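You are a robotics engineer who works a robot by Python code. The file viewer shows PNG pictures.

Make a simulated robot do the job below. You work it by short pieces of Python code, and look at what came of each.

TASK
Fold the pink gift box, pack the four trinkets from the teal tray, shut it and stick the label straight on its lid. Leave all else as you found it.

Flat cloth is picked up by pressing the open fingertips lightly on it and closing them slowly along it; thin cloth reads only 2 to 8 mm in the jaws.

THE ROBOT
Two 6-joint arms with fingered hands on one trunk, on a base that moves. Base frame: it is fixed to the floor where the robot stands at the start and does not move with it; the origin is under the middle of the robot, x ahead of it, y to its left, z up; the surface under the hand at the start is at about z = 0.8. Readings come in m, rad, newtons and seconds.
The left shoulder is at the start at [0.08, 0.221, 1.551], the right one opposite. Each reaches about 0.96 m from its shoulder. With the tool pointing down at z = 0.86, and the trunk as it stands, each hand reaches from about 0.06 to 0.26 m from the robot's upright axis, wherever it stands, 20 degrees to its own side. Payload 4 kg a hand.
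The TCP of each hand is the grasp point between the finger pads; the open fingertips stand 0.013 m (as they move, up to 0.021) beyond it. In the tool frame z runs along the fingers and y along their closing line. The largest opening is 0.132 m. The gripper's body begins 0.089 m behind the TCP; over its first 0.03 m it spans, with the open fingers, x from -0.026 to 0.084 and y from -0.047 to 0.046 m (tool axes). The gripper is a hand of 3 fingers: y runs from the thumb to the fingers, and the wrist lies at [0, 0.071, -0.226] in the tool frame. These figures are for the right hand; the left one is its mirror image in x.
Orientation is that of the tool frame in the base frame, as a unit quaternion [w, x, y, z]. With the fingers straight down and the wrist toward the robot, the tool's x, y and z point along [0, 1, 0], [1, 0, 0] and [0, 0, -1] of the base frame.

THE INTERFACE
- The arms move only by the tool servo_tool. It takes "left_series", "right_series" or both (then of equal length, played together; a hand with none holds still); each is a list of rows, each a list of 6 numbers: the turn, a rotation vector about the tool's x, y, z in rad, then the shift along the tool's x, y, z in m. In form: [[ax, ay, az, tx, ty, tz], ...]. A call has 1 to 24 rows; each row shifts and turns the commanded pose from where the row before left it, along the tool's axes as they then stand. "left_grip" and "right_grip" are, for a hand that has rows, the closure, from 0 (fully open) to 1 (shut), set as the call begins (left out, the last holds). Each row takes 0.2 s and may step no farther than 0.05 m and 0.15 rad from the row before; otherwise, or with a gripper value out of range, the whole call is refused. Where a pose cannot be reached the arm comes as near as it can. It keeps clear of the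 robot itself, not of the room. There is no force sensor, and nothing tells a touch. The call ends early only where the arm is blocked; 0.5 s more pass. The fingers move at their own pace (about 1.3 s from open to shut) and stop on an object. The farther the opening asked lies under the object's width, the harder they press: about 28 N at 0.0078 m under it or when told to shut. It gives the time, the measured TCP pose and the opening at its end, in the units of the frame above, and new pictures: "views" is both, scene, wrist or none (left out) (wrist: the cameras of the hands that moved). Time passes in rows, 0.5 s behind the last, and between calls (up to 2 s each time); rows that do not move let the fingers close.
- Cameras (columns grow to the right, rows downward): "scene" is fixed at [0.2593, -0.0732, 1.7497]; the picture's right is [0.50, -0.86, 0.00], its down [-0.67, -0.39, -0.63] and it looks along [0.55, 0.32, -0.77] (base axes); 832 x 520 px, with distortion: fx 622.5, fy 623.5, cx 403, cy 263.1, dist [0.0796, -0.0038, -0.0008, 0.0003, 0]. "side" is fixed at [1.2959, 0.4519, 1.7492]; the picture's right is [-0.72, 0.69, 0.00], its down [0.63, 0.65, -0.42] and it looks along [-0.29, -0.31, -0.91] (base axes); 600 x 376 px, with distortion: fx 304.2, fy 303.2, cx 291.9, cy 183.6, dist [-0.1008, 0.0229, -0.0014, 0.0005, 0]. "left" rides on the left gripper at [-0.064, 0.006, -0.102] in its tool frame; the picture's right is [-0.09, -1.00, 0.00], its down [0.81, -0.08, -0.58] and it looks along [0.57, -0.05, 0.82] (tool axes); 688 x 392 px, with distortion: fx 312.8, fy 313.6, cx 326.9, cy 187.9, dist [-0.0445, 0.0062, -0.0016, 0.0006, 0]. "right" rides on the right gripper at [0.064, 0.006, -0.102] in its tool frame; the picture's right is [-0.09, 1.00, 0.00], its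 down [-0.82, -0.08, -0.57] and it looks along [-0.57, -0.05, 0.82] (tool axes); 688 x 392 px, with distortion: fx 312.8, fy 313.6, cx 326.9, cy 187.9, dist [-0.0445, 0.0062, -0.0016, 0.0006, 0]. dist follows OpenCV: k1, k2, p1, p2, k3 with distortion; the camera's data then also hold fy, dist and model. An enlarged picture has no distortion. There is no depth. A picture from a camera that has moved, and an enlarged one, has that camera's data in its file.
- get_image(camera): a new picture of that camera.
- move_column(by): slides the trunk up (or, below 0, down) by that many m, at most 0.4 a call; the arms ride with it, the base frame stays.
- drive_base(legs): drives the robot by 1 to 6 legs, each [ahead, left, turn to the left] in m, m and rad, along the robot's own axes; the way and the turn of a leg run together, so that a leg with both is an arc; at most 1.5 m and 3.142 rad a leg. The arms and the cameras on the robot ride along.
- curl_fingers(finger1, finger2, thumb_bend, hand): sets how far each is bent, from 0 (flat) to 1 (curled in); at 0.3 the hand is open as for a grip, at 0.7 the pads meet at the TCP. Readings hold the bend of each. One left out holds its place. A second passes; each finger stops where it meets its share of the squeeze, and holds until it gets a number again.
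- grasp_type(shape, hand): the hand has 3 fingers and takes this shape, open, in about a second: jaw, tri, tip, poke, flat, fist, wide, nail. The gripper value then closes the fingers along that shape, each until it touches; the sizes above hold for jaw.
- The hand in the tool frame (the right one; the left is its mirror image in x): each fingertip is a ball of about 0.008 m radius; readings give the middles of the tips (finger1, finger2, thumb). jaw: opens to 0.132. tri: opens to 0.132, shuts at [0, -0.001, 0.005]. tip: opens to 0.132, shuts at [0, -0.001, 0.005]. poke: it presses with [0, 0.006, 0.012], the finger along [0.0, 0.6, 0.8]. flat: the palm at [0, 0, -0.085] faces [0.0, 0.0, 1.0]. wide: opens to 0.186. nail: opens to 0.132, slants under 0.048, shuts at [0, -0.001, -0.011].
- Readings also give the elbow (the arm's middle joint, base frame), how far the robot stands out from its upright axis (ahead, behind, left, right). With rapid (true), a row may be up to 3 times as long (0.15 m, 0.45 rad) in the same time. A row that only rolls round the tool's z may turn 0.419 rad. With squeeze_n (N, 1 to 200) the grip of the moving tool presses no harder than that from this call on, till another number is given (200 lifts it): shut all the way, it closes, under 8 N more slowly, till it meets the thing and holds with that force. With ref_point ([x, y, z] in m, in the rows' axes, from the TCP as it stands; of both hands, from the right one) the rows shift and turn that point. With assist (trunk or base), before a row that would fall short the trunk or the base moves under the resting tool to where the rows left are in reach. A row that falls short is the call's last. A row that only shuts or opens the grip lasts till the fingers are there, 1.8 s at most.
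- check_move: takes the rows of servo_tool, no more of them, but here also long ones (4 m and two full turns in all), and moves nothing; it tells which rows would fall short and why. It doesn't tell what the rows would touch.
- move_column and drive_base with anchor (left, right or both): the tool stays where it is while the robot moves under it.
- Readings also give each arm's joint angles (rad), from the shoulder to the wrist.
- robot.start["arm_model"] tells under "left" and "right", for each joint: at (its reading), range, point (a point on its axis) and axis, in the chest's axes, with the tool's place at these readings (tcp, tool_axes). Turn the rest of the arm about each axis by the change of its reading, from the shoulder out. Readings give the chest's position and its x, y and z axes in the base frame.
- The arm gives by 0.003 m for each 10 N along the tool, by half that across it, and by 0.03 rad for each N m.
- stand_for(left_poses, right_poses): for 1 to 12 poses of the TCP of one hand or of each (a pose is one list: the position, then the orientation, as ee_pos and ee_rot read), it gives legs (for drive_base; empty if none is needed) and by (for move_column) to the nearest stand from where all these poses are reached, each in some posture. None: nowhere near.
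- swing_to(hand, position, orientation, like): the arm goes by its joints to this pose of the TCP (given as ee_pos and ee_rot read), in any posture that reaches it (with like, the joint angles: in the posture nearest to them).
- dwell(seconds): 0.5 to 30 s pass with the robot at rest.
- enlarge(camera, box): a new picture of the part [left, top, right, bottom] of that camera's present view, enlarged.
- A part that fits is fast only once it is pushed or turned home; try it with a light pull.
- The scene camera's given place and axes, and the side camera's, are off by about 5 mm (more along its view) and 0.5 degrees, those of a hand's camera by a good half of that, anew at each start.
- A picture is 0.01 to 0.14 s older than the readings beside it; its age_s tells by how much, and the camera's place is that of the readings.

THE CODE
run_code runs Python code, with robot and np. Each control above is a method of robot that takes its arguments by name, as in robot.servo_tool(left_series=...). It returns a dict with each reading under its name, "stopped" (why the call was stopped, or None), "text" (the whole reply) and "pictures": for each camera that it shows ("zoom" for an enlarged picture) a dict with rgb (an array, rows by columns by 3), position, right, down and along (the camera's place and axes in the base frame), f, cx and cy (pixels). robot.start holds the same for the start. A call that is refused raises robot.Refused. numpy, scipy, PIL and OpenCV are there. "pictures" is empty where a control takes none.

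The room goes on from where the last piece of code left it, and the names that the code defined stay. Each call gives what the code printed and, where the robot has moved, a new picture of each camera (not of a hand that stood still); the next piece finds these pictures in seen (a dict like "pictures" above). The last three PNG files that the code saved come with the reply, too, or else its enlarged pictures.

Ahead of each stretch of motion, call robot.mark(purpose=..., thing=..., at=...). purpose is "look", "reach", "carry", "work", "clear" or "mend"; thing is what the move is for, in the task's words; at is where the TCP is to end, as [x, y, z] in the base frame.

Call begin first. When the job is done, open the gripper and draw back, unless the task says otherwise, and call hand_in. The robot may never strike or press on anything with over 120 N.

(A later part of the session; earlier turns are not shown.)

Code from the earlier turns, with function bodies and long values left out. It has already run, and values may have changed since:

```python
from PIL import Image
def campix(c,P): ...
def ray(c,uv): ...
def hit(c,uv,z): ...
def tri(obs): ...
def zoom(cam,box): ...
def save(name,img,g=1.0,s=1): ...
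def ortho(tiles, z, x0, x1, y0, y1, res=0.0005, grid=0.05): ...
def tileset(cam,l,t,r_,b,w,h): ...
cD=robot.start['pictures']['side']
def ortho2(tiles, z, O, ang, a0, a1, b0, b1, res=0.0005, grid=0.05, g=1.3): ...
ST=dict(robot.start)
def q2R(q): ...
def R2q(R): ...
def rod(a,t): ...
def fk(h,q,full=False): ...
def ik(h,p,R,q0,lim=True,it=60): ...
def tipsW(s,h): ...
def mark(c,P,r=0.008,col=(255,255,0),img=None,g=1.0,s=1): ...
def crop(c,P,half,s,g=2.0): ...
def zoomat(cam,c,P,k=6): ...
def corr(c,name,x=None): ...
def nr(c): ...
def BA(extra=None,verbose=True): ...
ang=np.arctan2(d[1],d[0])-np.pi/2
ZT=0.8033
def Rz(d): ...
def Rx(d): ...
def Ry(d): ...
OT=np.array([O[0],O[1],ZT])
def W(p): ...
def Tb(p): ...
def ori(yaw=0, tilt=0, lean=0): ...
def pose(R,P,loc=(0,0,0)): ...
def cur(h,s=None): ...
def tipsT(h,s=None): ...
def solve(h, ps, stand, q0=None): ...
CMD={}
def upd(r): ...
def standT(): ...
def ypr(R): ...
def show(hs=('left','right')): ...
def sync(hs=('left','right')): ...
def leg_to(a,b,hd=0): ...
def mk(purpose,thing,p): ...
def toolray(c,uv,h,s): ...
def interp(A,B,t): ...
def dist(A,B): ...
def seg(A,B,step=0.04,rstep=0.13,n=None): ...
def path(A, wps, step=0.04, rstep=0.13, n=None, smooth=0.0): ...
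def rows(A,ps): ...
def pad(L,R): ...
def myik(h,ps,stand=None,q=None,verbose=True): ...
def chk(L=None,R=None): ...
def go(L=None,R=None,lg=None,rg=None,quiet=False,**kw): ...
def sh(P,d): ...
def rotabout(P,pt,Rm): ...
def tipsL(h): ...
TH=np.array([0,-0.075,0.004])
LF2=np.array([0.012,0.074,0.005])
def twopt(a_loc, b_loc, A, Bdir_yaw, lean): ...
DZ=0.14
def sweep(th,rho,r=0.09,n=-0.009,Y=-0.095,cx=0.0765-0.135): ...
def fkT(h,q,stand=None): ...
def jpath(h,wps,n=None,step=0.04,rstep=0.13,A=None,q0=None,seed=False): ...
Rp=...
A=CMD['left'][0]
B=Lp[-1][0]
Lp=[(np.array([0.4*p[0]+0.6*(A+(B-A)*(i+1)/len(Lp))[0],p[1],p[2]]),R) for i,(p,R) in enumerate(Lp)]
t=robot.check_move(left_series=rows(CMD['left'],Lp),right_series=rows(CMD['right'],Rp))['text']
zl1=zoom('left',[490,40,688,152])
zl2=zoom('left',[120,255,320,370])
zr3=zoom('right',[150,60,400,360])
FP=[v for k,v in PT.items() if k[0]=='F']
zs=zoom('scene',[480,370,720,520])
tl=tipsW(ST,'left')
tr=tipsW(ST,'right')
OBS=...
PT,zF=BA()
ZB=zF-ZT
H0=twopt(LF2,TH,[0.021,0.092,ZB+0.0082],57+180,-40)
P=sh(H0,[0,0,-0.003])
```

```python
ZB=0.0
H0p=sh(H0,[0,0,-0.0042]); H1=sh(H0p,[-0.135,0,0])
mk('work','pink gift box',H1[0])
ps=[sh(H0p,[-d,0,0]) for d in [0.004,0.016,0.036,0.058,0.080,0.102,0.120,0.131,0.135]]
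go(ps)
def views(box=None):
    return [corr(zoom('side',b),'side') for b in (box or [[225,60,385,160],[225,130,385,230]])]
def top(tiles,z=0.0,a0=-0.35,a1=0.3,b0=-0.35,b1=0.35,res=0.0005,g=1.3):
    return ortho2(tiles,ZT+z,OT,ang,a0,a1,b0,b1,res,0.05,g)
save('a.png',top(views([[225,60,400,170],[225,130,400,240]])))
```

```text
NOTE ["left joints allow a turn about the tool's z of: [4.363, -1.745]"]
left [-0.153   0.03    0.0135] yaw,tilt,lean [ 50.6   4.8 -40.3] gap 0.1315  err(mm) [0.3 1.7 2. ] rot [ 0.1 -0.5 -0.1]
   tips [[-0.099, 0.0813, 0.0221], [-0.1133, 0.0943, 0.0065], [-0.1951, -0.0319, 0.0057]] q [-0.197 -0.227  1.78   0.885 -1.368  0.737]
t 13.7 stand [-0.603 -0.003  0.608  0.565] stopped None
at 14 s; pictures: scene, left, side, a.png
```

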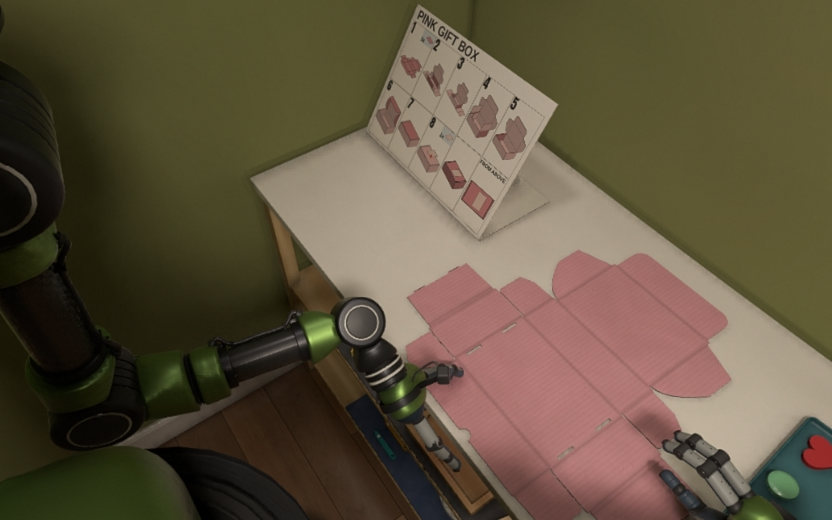

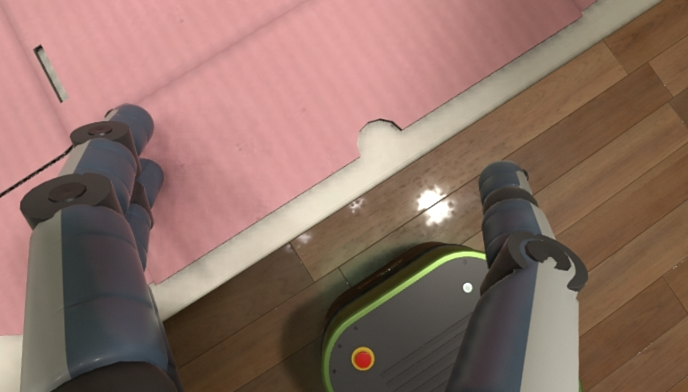

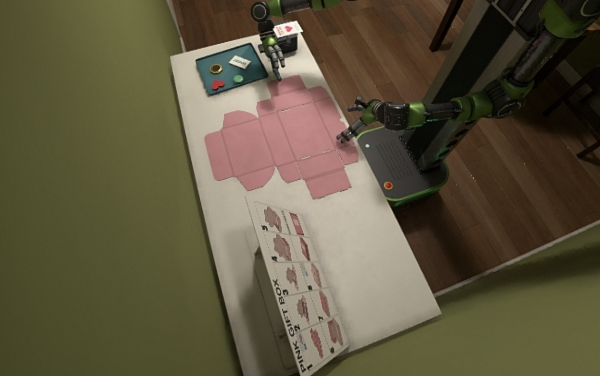

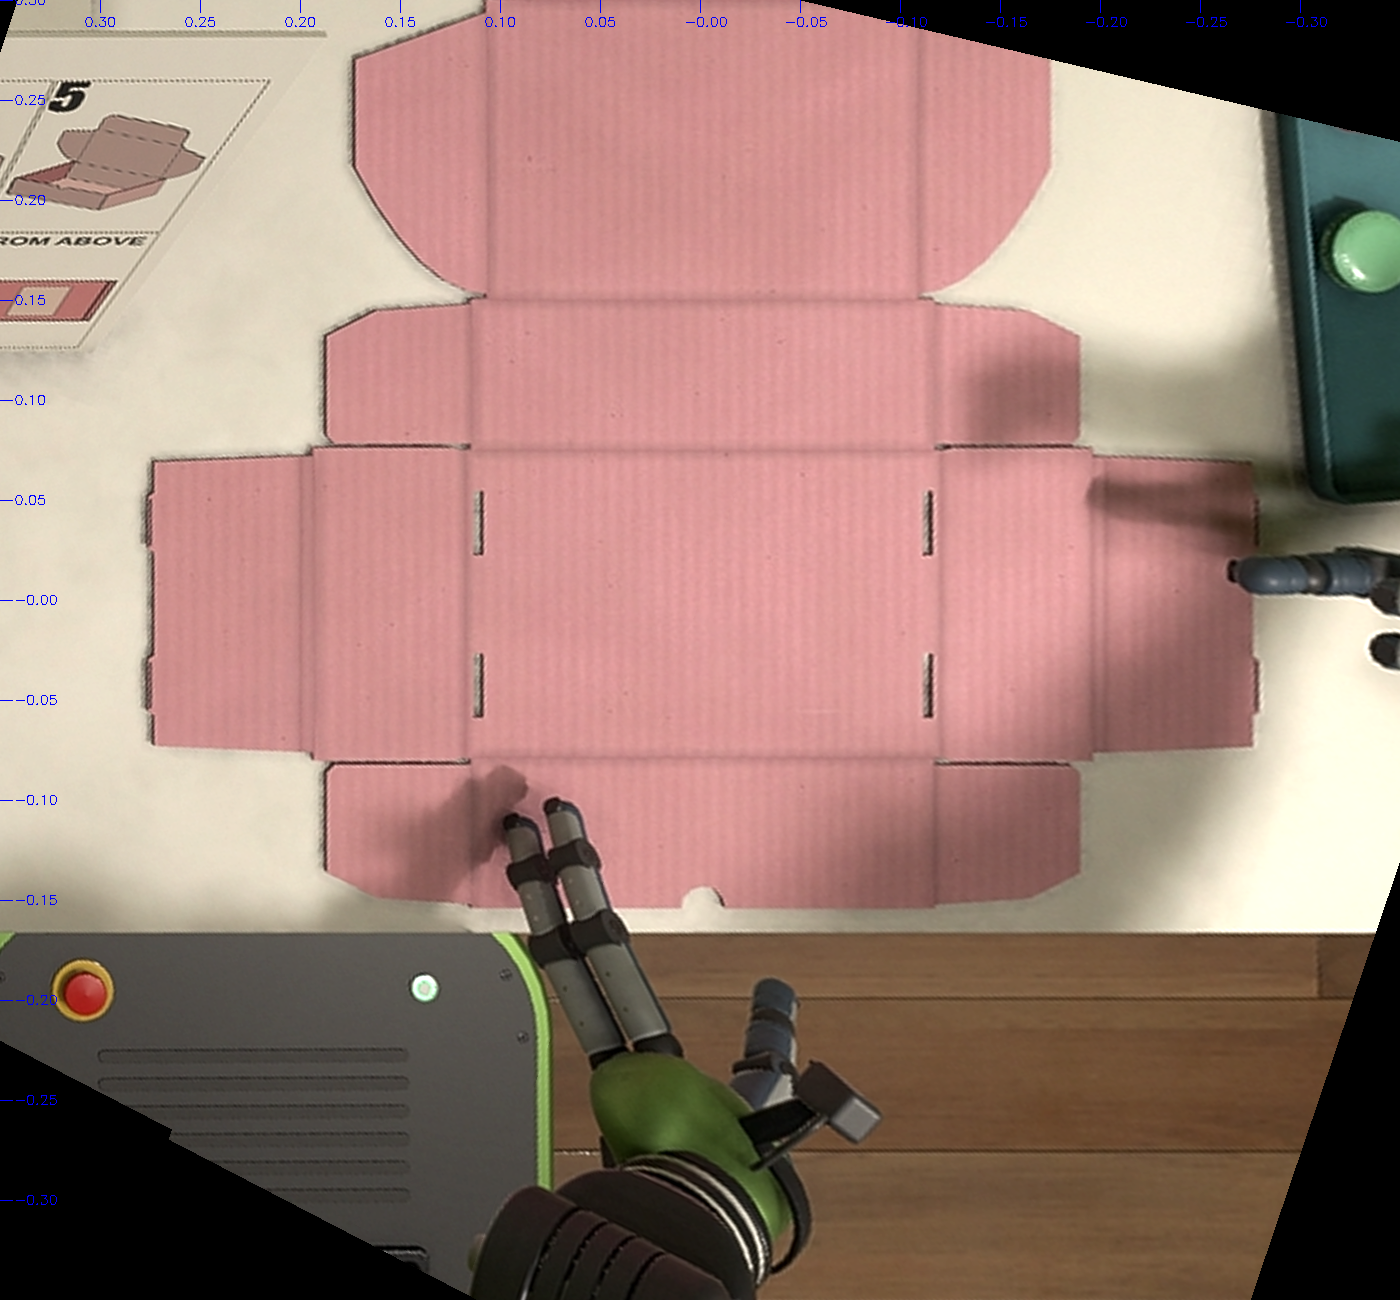

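```python
def cmdtips(h):
    r=robot.check_move(**{h+'_series':[[0,0,0,0,0,0]]})
    return Tb([v for k,v in r.items() if 'fingertips' in k][0])
print(cmdtips('left')); print(tipsT('left')); print(CMD['left'][0]+tipsL('left')@CMD['left'][1].T)
print(cmdtips('right')); print(tipsT('right'))
print(ST['left_fingertips'],ST['left_bend'])
tl=tipsW(ST,'left')
a=corr(zoomat('side',corr(cD,'side'),tl[1]),'side'); b=corr(zoom('left',[70,90,230,240]),'left')
print([k for k in seen])
Image.fromarray(np.hstack([crop(a,tl[1],60,6,1.4),crop(b,tl[1],120,3,1.5)])).save('a.png')
```

```text
[[-0.0986  0.0815  0.0197]
 [-0.1121  0.094   0.0047]
 [-0.1946 -0.0324  0.0047]]
[[-0.099   0.0813  0.0221]
 [-0.1133  0.0943  0.0065]
 [-0.1951 -0.0319  0.0057]]
[[-0.0993  0.0798  0.0196]
 [-0.1138  0.0927  0.0041]
 [-0.1954 -0.0336  0.0042]]
[[ 0.0158 -0.2083  0.1337]
 [ 0.04   -0.2081  0.1337]
 [ 0.0274 -0.2261  0.0527]]
[[ 0.0148 -0.2067  0.1342]
 [ 0.04   -0.2075  0.1343]
 [ 0.0273 -0.2258  0.0526]]
[[-0.0125, 0.0737, 0.0055], [0.0123, 0.0747, 0.005], [-0.0001, -0.0752, 0.0041]] [0.3, 0.29, 0.3]
['scene', 'right', 'left', 'side']
at 14 s; pictures: scene, side, a.png
```

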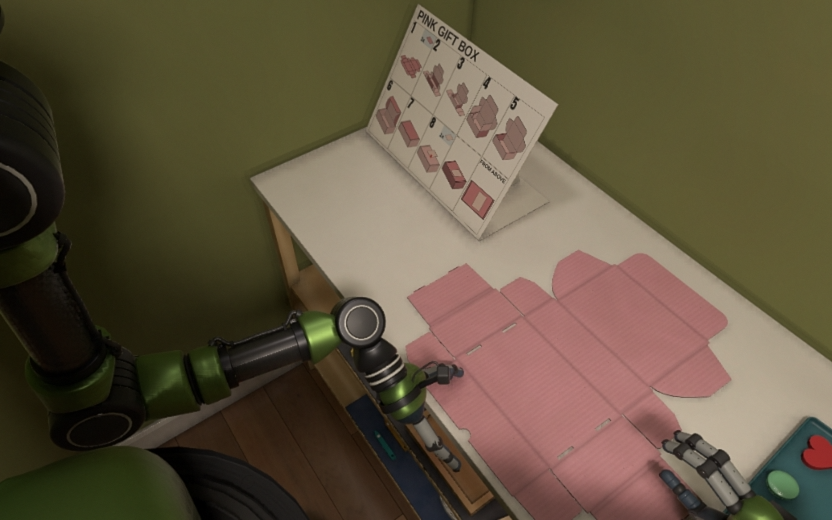

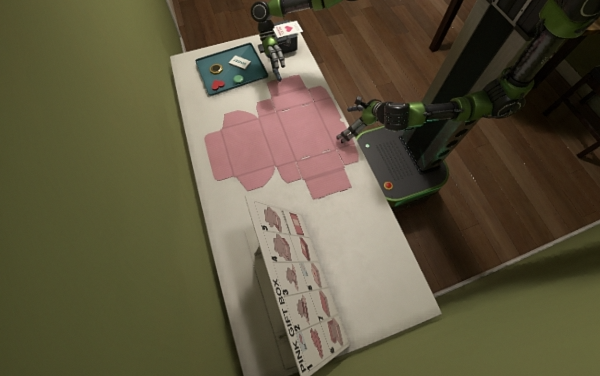

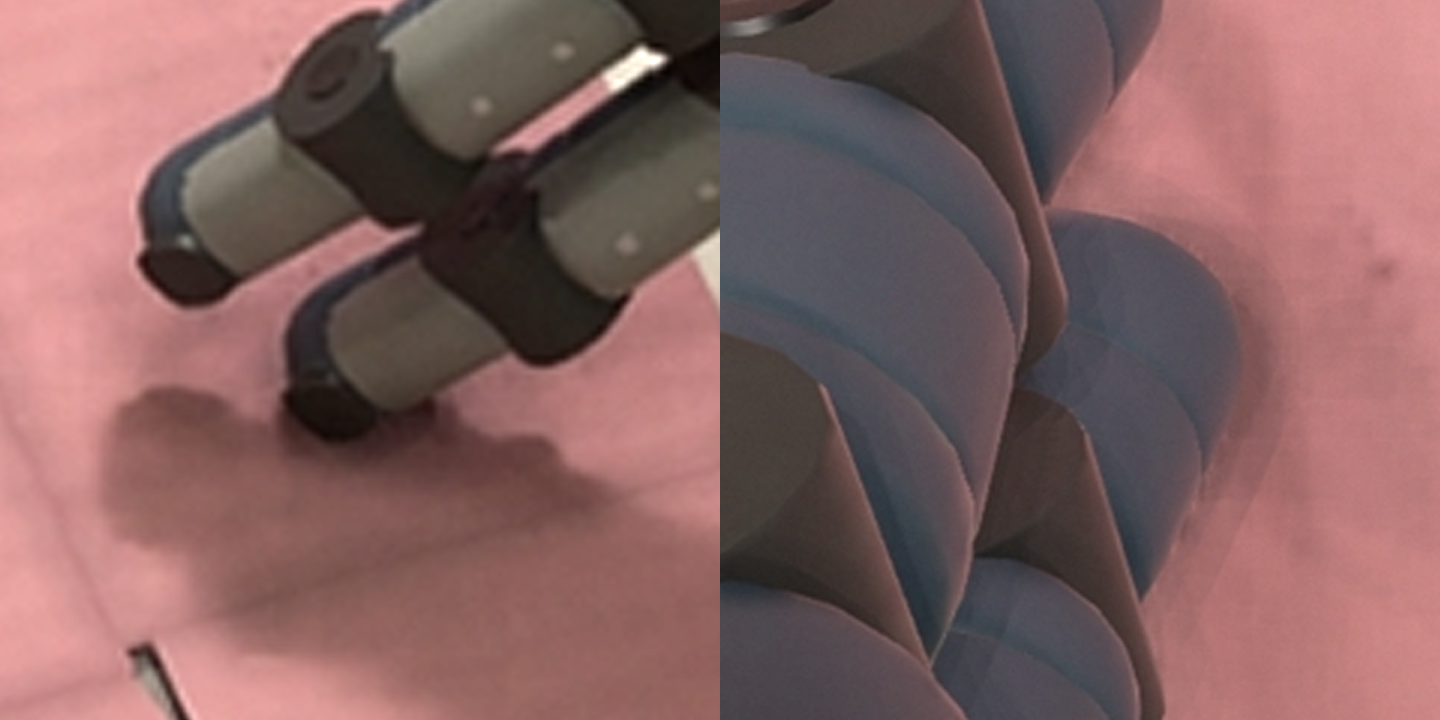

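```python
mk('mend','pink gift box',[-0.022,0.0,-0.005])
r=upd(robot.grasp_type(shape='wide',hand='left')); print(ST['left_fingertips'],ST['left_bend'])
tw=tipsL('left'); 
def threept(t,A,yaw):
    # all three tips level; middle of the two fingers at A
    n=np.cross(t[0]-t[2],t[1]-t[2]); n*=np.sign(n[2])/np.linalg.norm(n)
    y=(t[0]+t[1])/2-t[2]; y/=np.linalg.norm(y); M=np.stack([np.cross(y,n),y,n],1)
    return pose(ori(yaw)@M.T,A,(t[0]+t[1])/2)
tw2=tw.copy(); tw2[:2,2]=tw[:2,2].mean()
G0=threept(tw2,[0.015,0.095,0.0075],68.5)
print(ypr(G0[1]),G0[0]+tw@G0[1].T)
Lp=path(CMD['left'],[sh(interp(CMD['left'],G0,0.25),[0,0,0.012]),sh(G0,[-0.005,0,0.018]),sh(G0,[0,0,0.005])],step=0.035,smooth=0.7)+[G0,sh(G0,[0,0,-0.005])]
myik('left',Lp); print([round(float((P[0]+tw@P[1].T)[:,2].min()),4) for P in Lp])
```

```text
[[-0.0115, 0.1017, -0.0117], [0.012, 0.1008, -0.0121], [-0.0003, -0.1003, -0.0125]] [0.03, 0.03, 0.26]
[68.3436  0.1705  0.0065] [[ 0.0261  0.0911  0.0073]
 [ 0.0039  0.0989  0.0077]
 [-0.0589 -0.0925  0.0075]]
left 9 rows; ik err 0.0000 margin,row,joint (np.float64(0.42), 5, 4) max dq 0.21 q end [-0.29  0.52  0.9   0.69 -1.52  1.4 ]
[0.0229, 0.0256, 0.0255, 0.0252, 0.0251, 0.0236, 0.0123, 0.0073, 0.0023]
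at 15 s; pictures: scene, left, side
```

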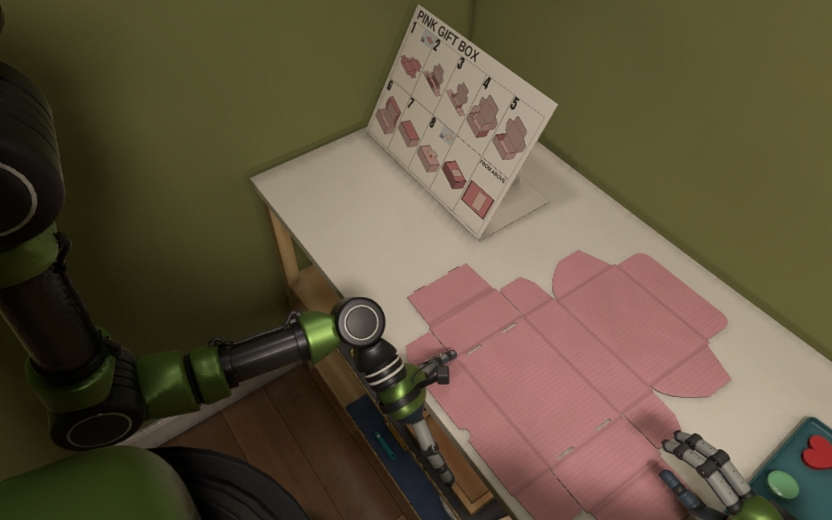

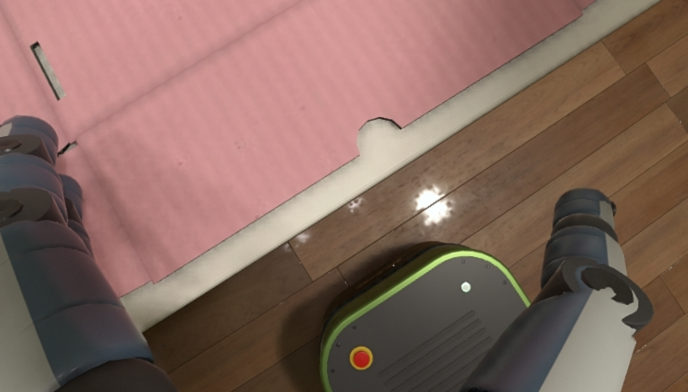

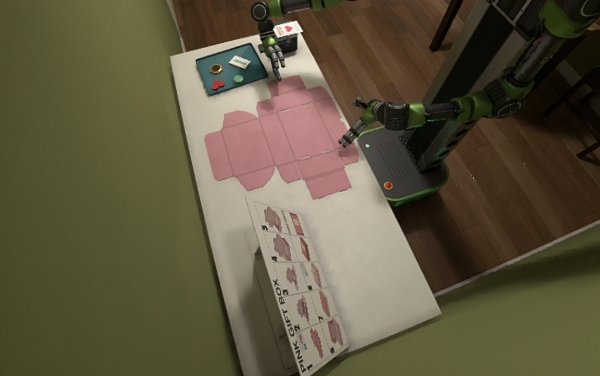

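```python
G0p=sh(G0,[0,0,-0.006])
Lp[-1]=G0p
mk('mend','pink gift box',G0p[0]+[-0.03,0,0])
go(Lp+[sh(G0p,[-0.004,0,0]),sh(G0p,[-0.016,0,0]),sh(G0p,[-0.03,0,0])])
print(ST['left_fingertips'],ST['left_bend'])
save('a.png',top(views([[225,60,400,170],[225,130,400,240]]),res=0.0007))
```

```text
NOTE ["left joints allow a turn about the tool's z of: [4.538, -1.396]"]
left [-0.0488  0.0019 -0.0059] yaw,tilt,lean [68.3  0.2 -0.3] gap 0.1852  err(mm) [3.3 1.1 4.8] rot [-0.  -0.3 -0. ]
   tips [[-0.0007, 0.0922, 0.0063], [-0.0224, 0.1002, 0.0069], [-0.0868, -0.0936, 0.0086]] q [-0.302  0.403  1.112  0.691 -1.574  1.468]
t 17.6 stand [-0.6   -0.002  0.609  0.451] stopped None
[[-0.0115, 0.1017, -0.0117], [0.0117, 0.1011, -0.0124], [0.0, -0.1028, -0.0149]] [0.02, 0.02, 0.18]
at 18 s; pictures: scene, left, side, a.png
```

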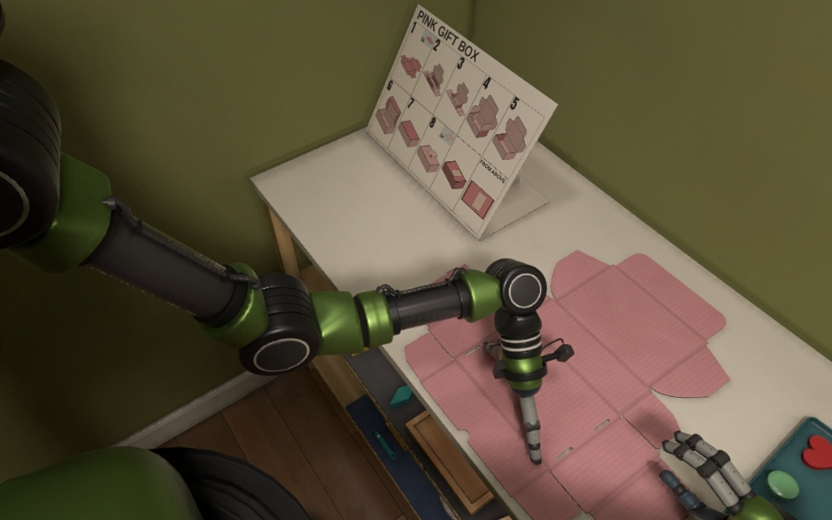

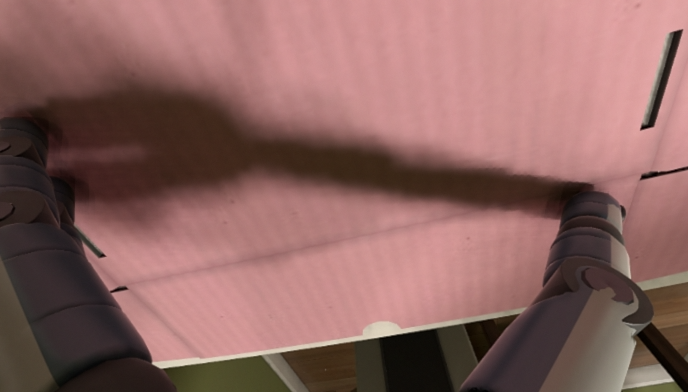

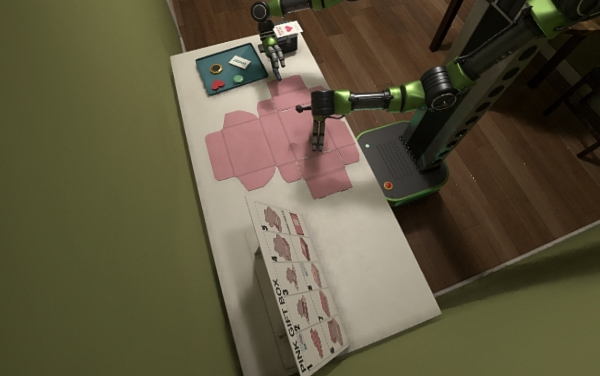

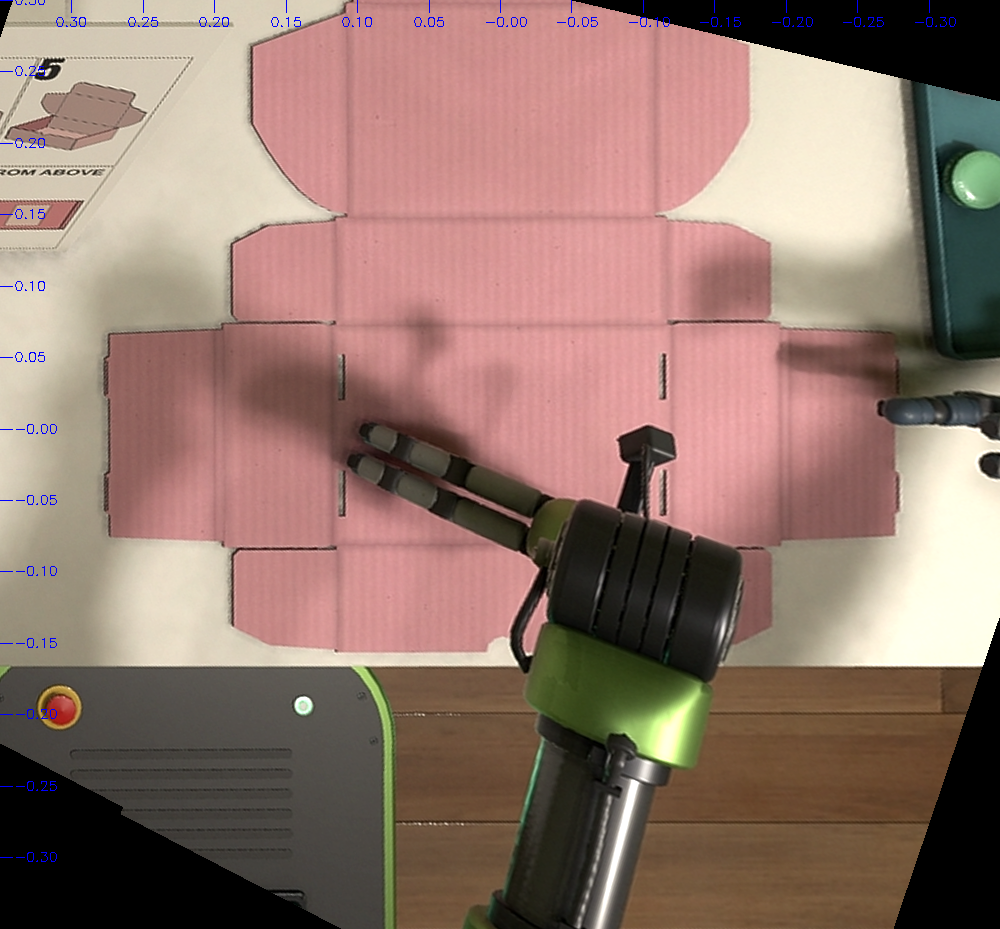

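```python
TH5=np.array([0,-0.0423,0.004])
RL=Ry(-25)@ori(90,-25,0); RR=Ry(-20)@ori(90,45,0)
PL=pose(RL,[0.088,0.228,0.020],LF2); PR=pose(RR,[0.088,-0.228,0.020],TH5)
A=CMD['left']
Lp=path(A,[sh(interp(A,PL,0.08),[0,0,0.022]),sh(interp(A,PL,0.85),[0,0,0.02]),PL],step=0.04,smooth=0.7)
Rp=path(CMD['right'],[PR],n=len(Lp))
chk(Lp,Rp)
print([round(float((P[0]+tw@P[1].T)[:,2].min()),4) for P in Lp])
print(PL[0]+PL[1]@[0,0.071,-0.226],PL[0]+PL[1]@[-0.074,0.006,-0.112])
myik('left',[sh(PL,[-0.14,0,-0.014])]); myik('right',[sh(PR,[-0.14,0,-0.014])])
```

```text
left 6 rows; ik err 0.0000 margin,row,joint (np.float64(0.41), 1, 4) max dq 0.17 q end [ 0.18  0.5   0.94  1.18 -1.52  0.98]
right 6 rows; ik err 0.0000 margin,row,joint (np.float64(0.49), 0, 4) max dq 0.12 q end [ 0.17  0.44  1.13  0.15 -1.24 -1.77]
left_series max step 0.039 turn 0.119
right_series max step 0.012 turn 0.112
every row is in reach
[0.0232, 0.0304, 0.0339, 0.0372, 0.0371, 0.0238]
[0.0099 0.3229 0.216 ] [0.109  0.2158 0.1785]
left 1 rows; ik err 0.0000 margin,row,joint (np.float64(0.38), 0, 4) max dq 0.55 q end [ 0.25  0.08  1.49  1.18 -1.63  1.07]
right 1 rows; ik err 0.0000 margin,row,joint (np.float64(0.65), 0, 4) max dq 1.00 q end [ 0.23  0.04  1.63  0.16 -1.36 -1.82]
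at 18 s; pictures: scene, side
```

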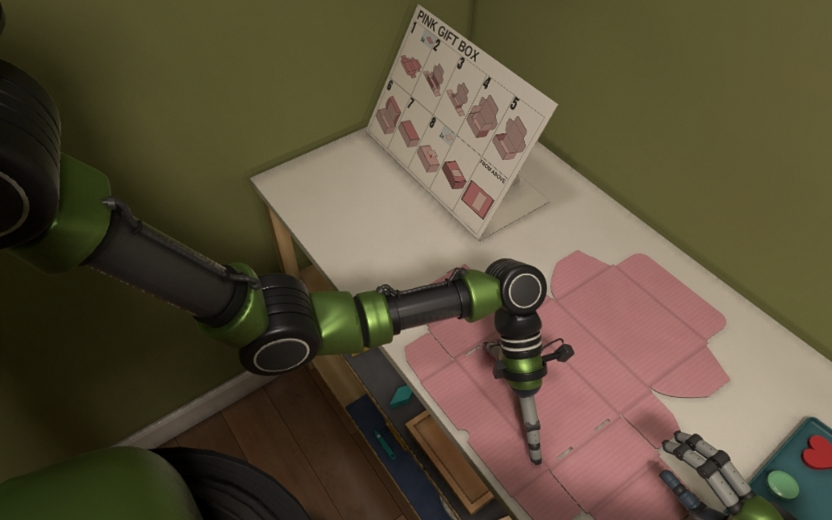

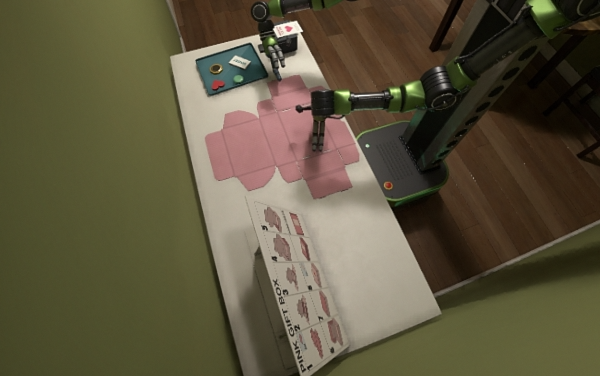

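```python
Lp=path(A,[sh(interp(A,PL,0.05),[0,0,0.032]),sh(interp(A,PL,0.8),[0,0,0.022]),PL],step=0.038,smooth=0.6)
Rp=path(CMD['right'],[PR],n=len(Lp))
mk('reach','pink gift box',PL[0])
go(Lp,Rp,lg=0.29); print(ST['left_fingertips'],ST['left_bend'])
print(cmdtips('left'),cmdtips('right'))
```

```text
NOTE ["left joints allow a turn about the tool's z of: [4.363, -1.745]", "right joints allow a turn about the tool's z of: [1.222, -0.873]"]
left [0.0872 0.1647 0.0588] yaw,tilt,lean [ 89.9 -24.8 -25.3] gap 0.1319  err(mm) [3.4 1.6 1.3] rot [ 0.1 -0.3 -0.1]
   tips [[0.1135, 0.23, 0.0321], [0.0923, 0.2304, 0.0212], [0.0755, 0.095, 0.0839]] q [ 0.185  0.489  0.972  1.18  -1.524  0.988]
right [ 0.0775 -0.2018  0.052 ] yaw,tilt,lean [ 90.   45.2 -19.9] gap 0.0654  err(mm) [ 0.7 -0.9  1.2] rot [0.2 0.1 0.1]
   tips [[0.0575, -0.1685, 0.0717], [0.081, -0.169, 0.0807], [0.089, -0.2289, 0.0213]] q [ 0.176  0.429  1.159  0.154 -1.26  -1.78 ]
t 20.3 stand [-0.601 -0.001  0.608  0.565] stopped None
[[-0.0123, 0.0742, 0.0046], [0.0115, 0.0748, 0.0052], [-0.0003, -0.0749, 0.0042]] [0.3, 0.3, 0.29]
[[0.1112 0.2283 0.0307]
 [0.0892 0.228  0.0207]
 [0.0732 0.0938 0.0837]] [[ 0.0573 -0.1692  0.0707]
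 [ 0.0792 -0.169   0.0787]
 [ 0.0882 -0.2288  0.0207]]
at 20 s; pictures: scene, right, left, side
```

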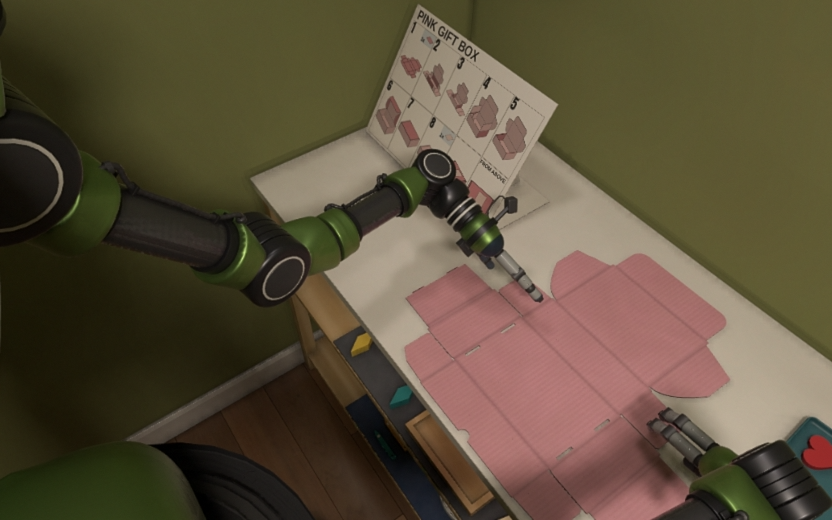

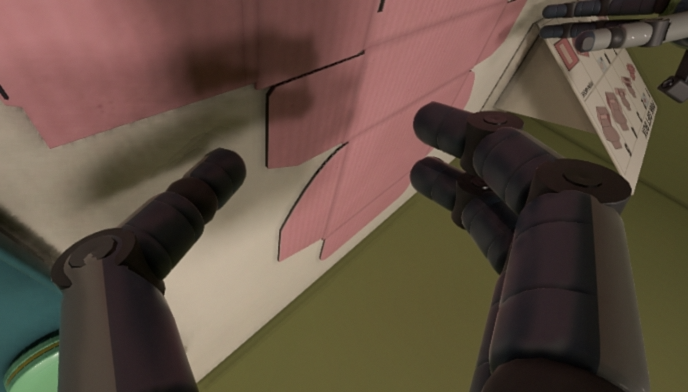

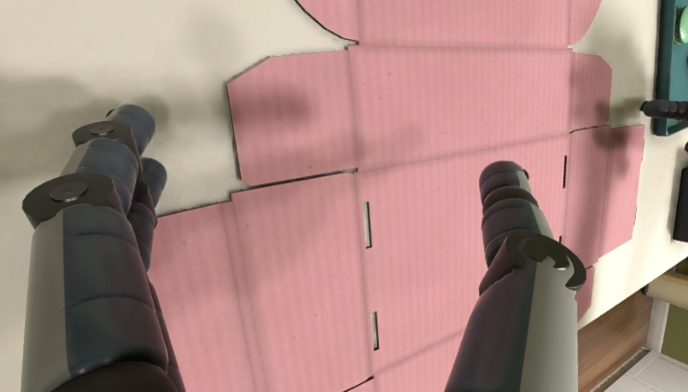

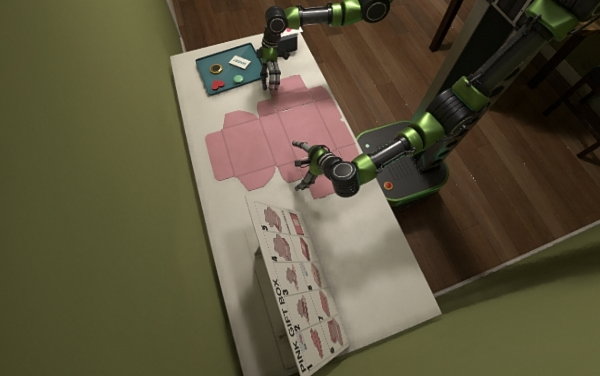

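```python
PL0=sh(PL,[-0.003,0,-0.0155]); PR0=sh(PR,[-0.001,0,-0.0145])
mk('work','pink gift box',PL0[0]+[-0.143,0,0])
ds=[0.005,0.011,0.018,0.028,0.040]
go([sh(PL0,[0,0,0.005]),PL0]+[sh(PL0,[-d,0,0]) for d in ds],[sh(PR0,[0,0,0.005]),PR0]+[sh(PR0,[-d,0,0]) for d in ds])
save('a.png',top(views([[225,60,400,170],[225,130,400,240]]),res=0.0007))
```

```text
NOTE ["left joints allow a turn about the tool's z of: [4.363, -1.745]", "right joints allow a turn about the tool's z of: [1.745, -0.873]"]
left [0.0411 0.1622 0.0441] yaw,tilt,lean [ 89.8 -24.7 -25.2] gap 0.1319  err(mm) [ 0.3 -0.9  2.1] rot [ 0.3 -0.2 -0. ]
   tips [[0.0674, 0.2276, 0.0175], [0.046, 0.2262, 0.0074], [0.0294, 0.0924, 0.0691]] q [ 0.197  0.347  1.145  1.175 -1.546  1.012]
right [ 0.0377 -0.2005  0.0381] yaw,tilt,lean [ 89.9  45.  -20.1] gap 0.0652  err(mm) [1.9 0.4 1.8] rot [-0.  -0.1 -0.1]
   tips [[0.0176, -0.1671, 0.0576], [0.0411, -0.1677, 0.0667], [0.0492, -0.2277, 0.0075]] q [ 0.188  0.314  1.29   0.155 -1.274 -1.791]
t 22.1 stand [-0.602 -0.001  0.608  0.451] stopped None
at 22 s; pictures: scene, right, left, side, a.png
```

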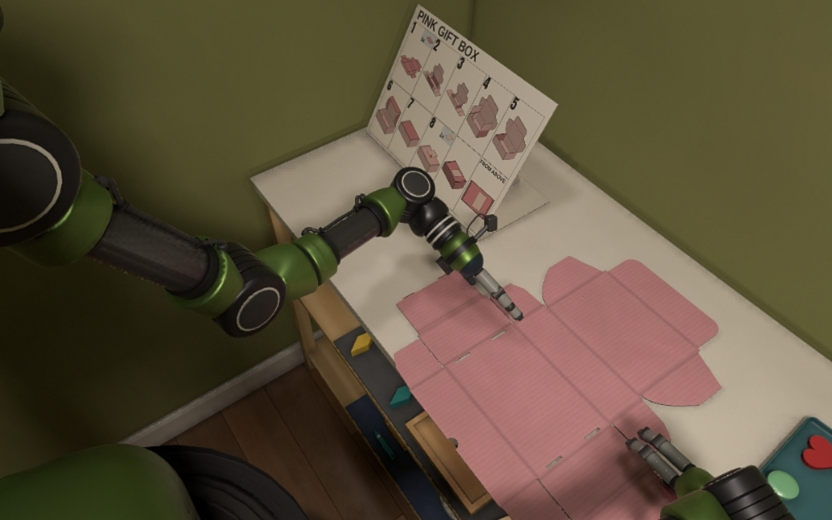

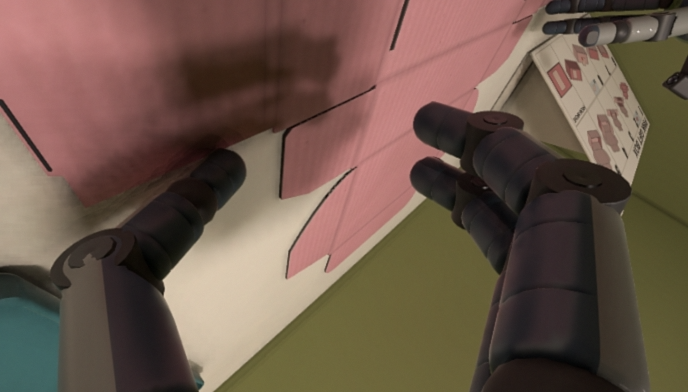

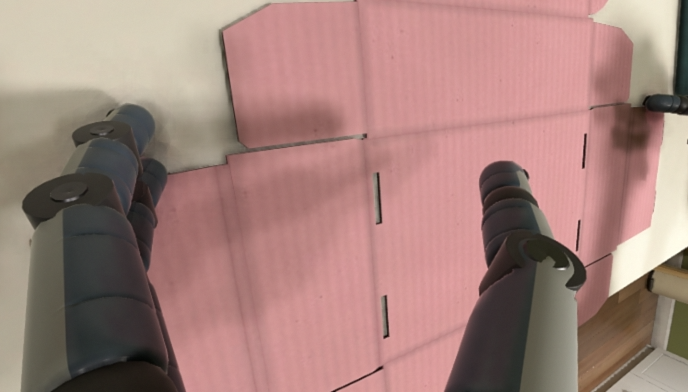

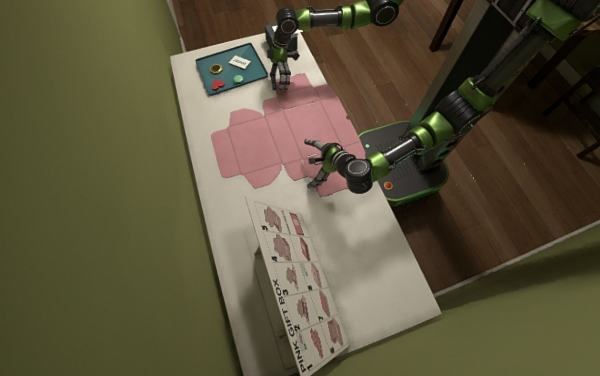

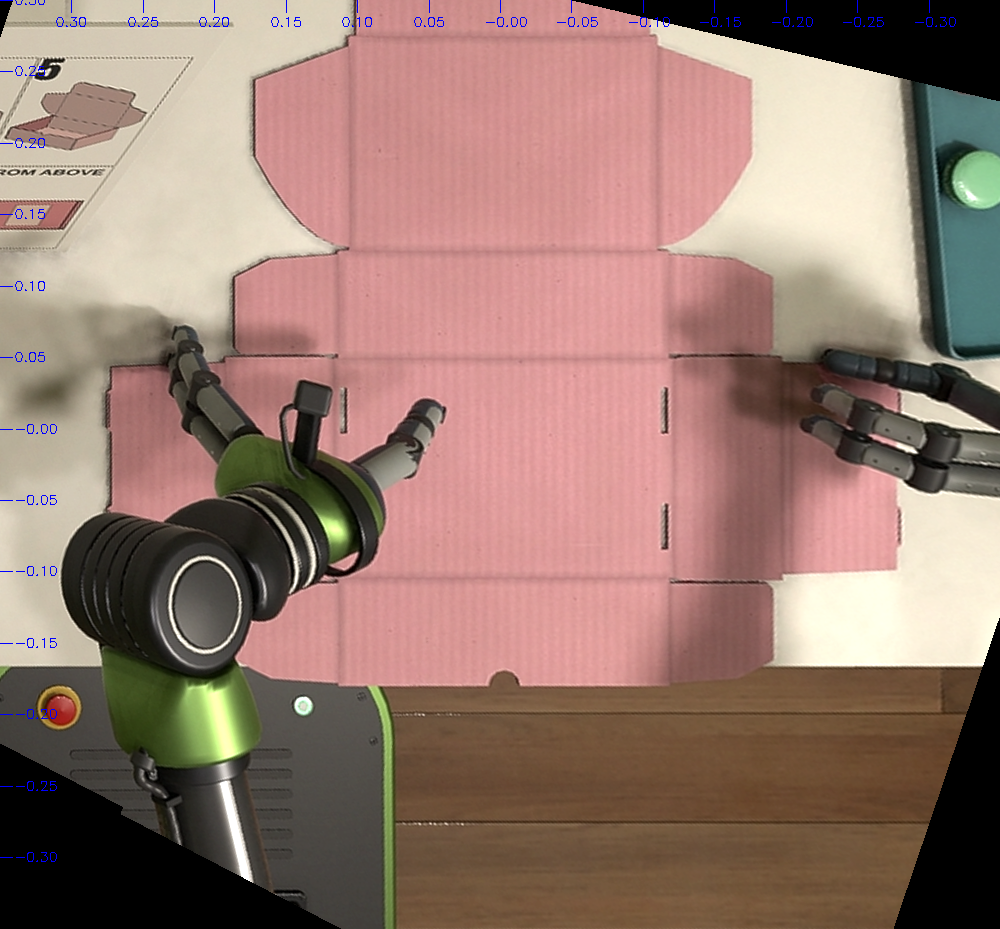

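```python
ds=0.040+np.array([0.005,0.016,0.031,0.048,0.065,0.081,0.095,0.104,0.1075])
go([sh(PL0,[-d,0,0]) for d in ds],[sh(PR0,[-d,0,0]) for d in ds])
save('a.png',top(views([[225,60,400,170],[225,130,400,240]]),res=0.0006))
zq=zoom('right',[0,0,688,392]); save('b.png',zq['rgb'],1.6,2)
```

```text
NOTE ["left joints allow a turn about the tool's z of: [0.873, -1.745]", "right joints allow a turn about the tool's z of: [1.047, -0.873]"]
left [-0.0648  0.1639  0.0423] yaw,tilt,lean [ 89.4 -24.3 -25.6] gap 0.1319  err(mm) [2.  0.9 0.3] rot [ 0.6 -0.6 -0.3]
   tips [[-0.038, 0.2294, 0.0163], [-0.0596, 0.2294, 0.0046], [-0.077, 0.0941, 0.0668]] q [ 0.253  0.047  1.543  1.169 -1.637  1.073]
right [-0.0707 -0.2016  0.0389] yaw,tilt,lean [ 90.2  44.9 -20.4] gap 0.0659  err(mm) [ 1.  -0.7  2.6] rot [-0.1 -0.4  0.2]
   tips [[-0.091, -0.1682, 0.0582], [-0.0675, -0.1687, 0.0674], [-0.059, -0.2299, 0.0071]] q [ 0.237  0.021  1.667  0.169 -1.361 -1.829]
t 24.4 stand [-0.603 -0.001  0.608  0.451] stopped None
at 24 s; pictures: scene, right, left, side, a.png, b.png
```

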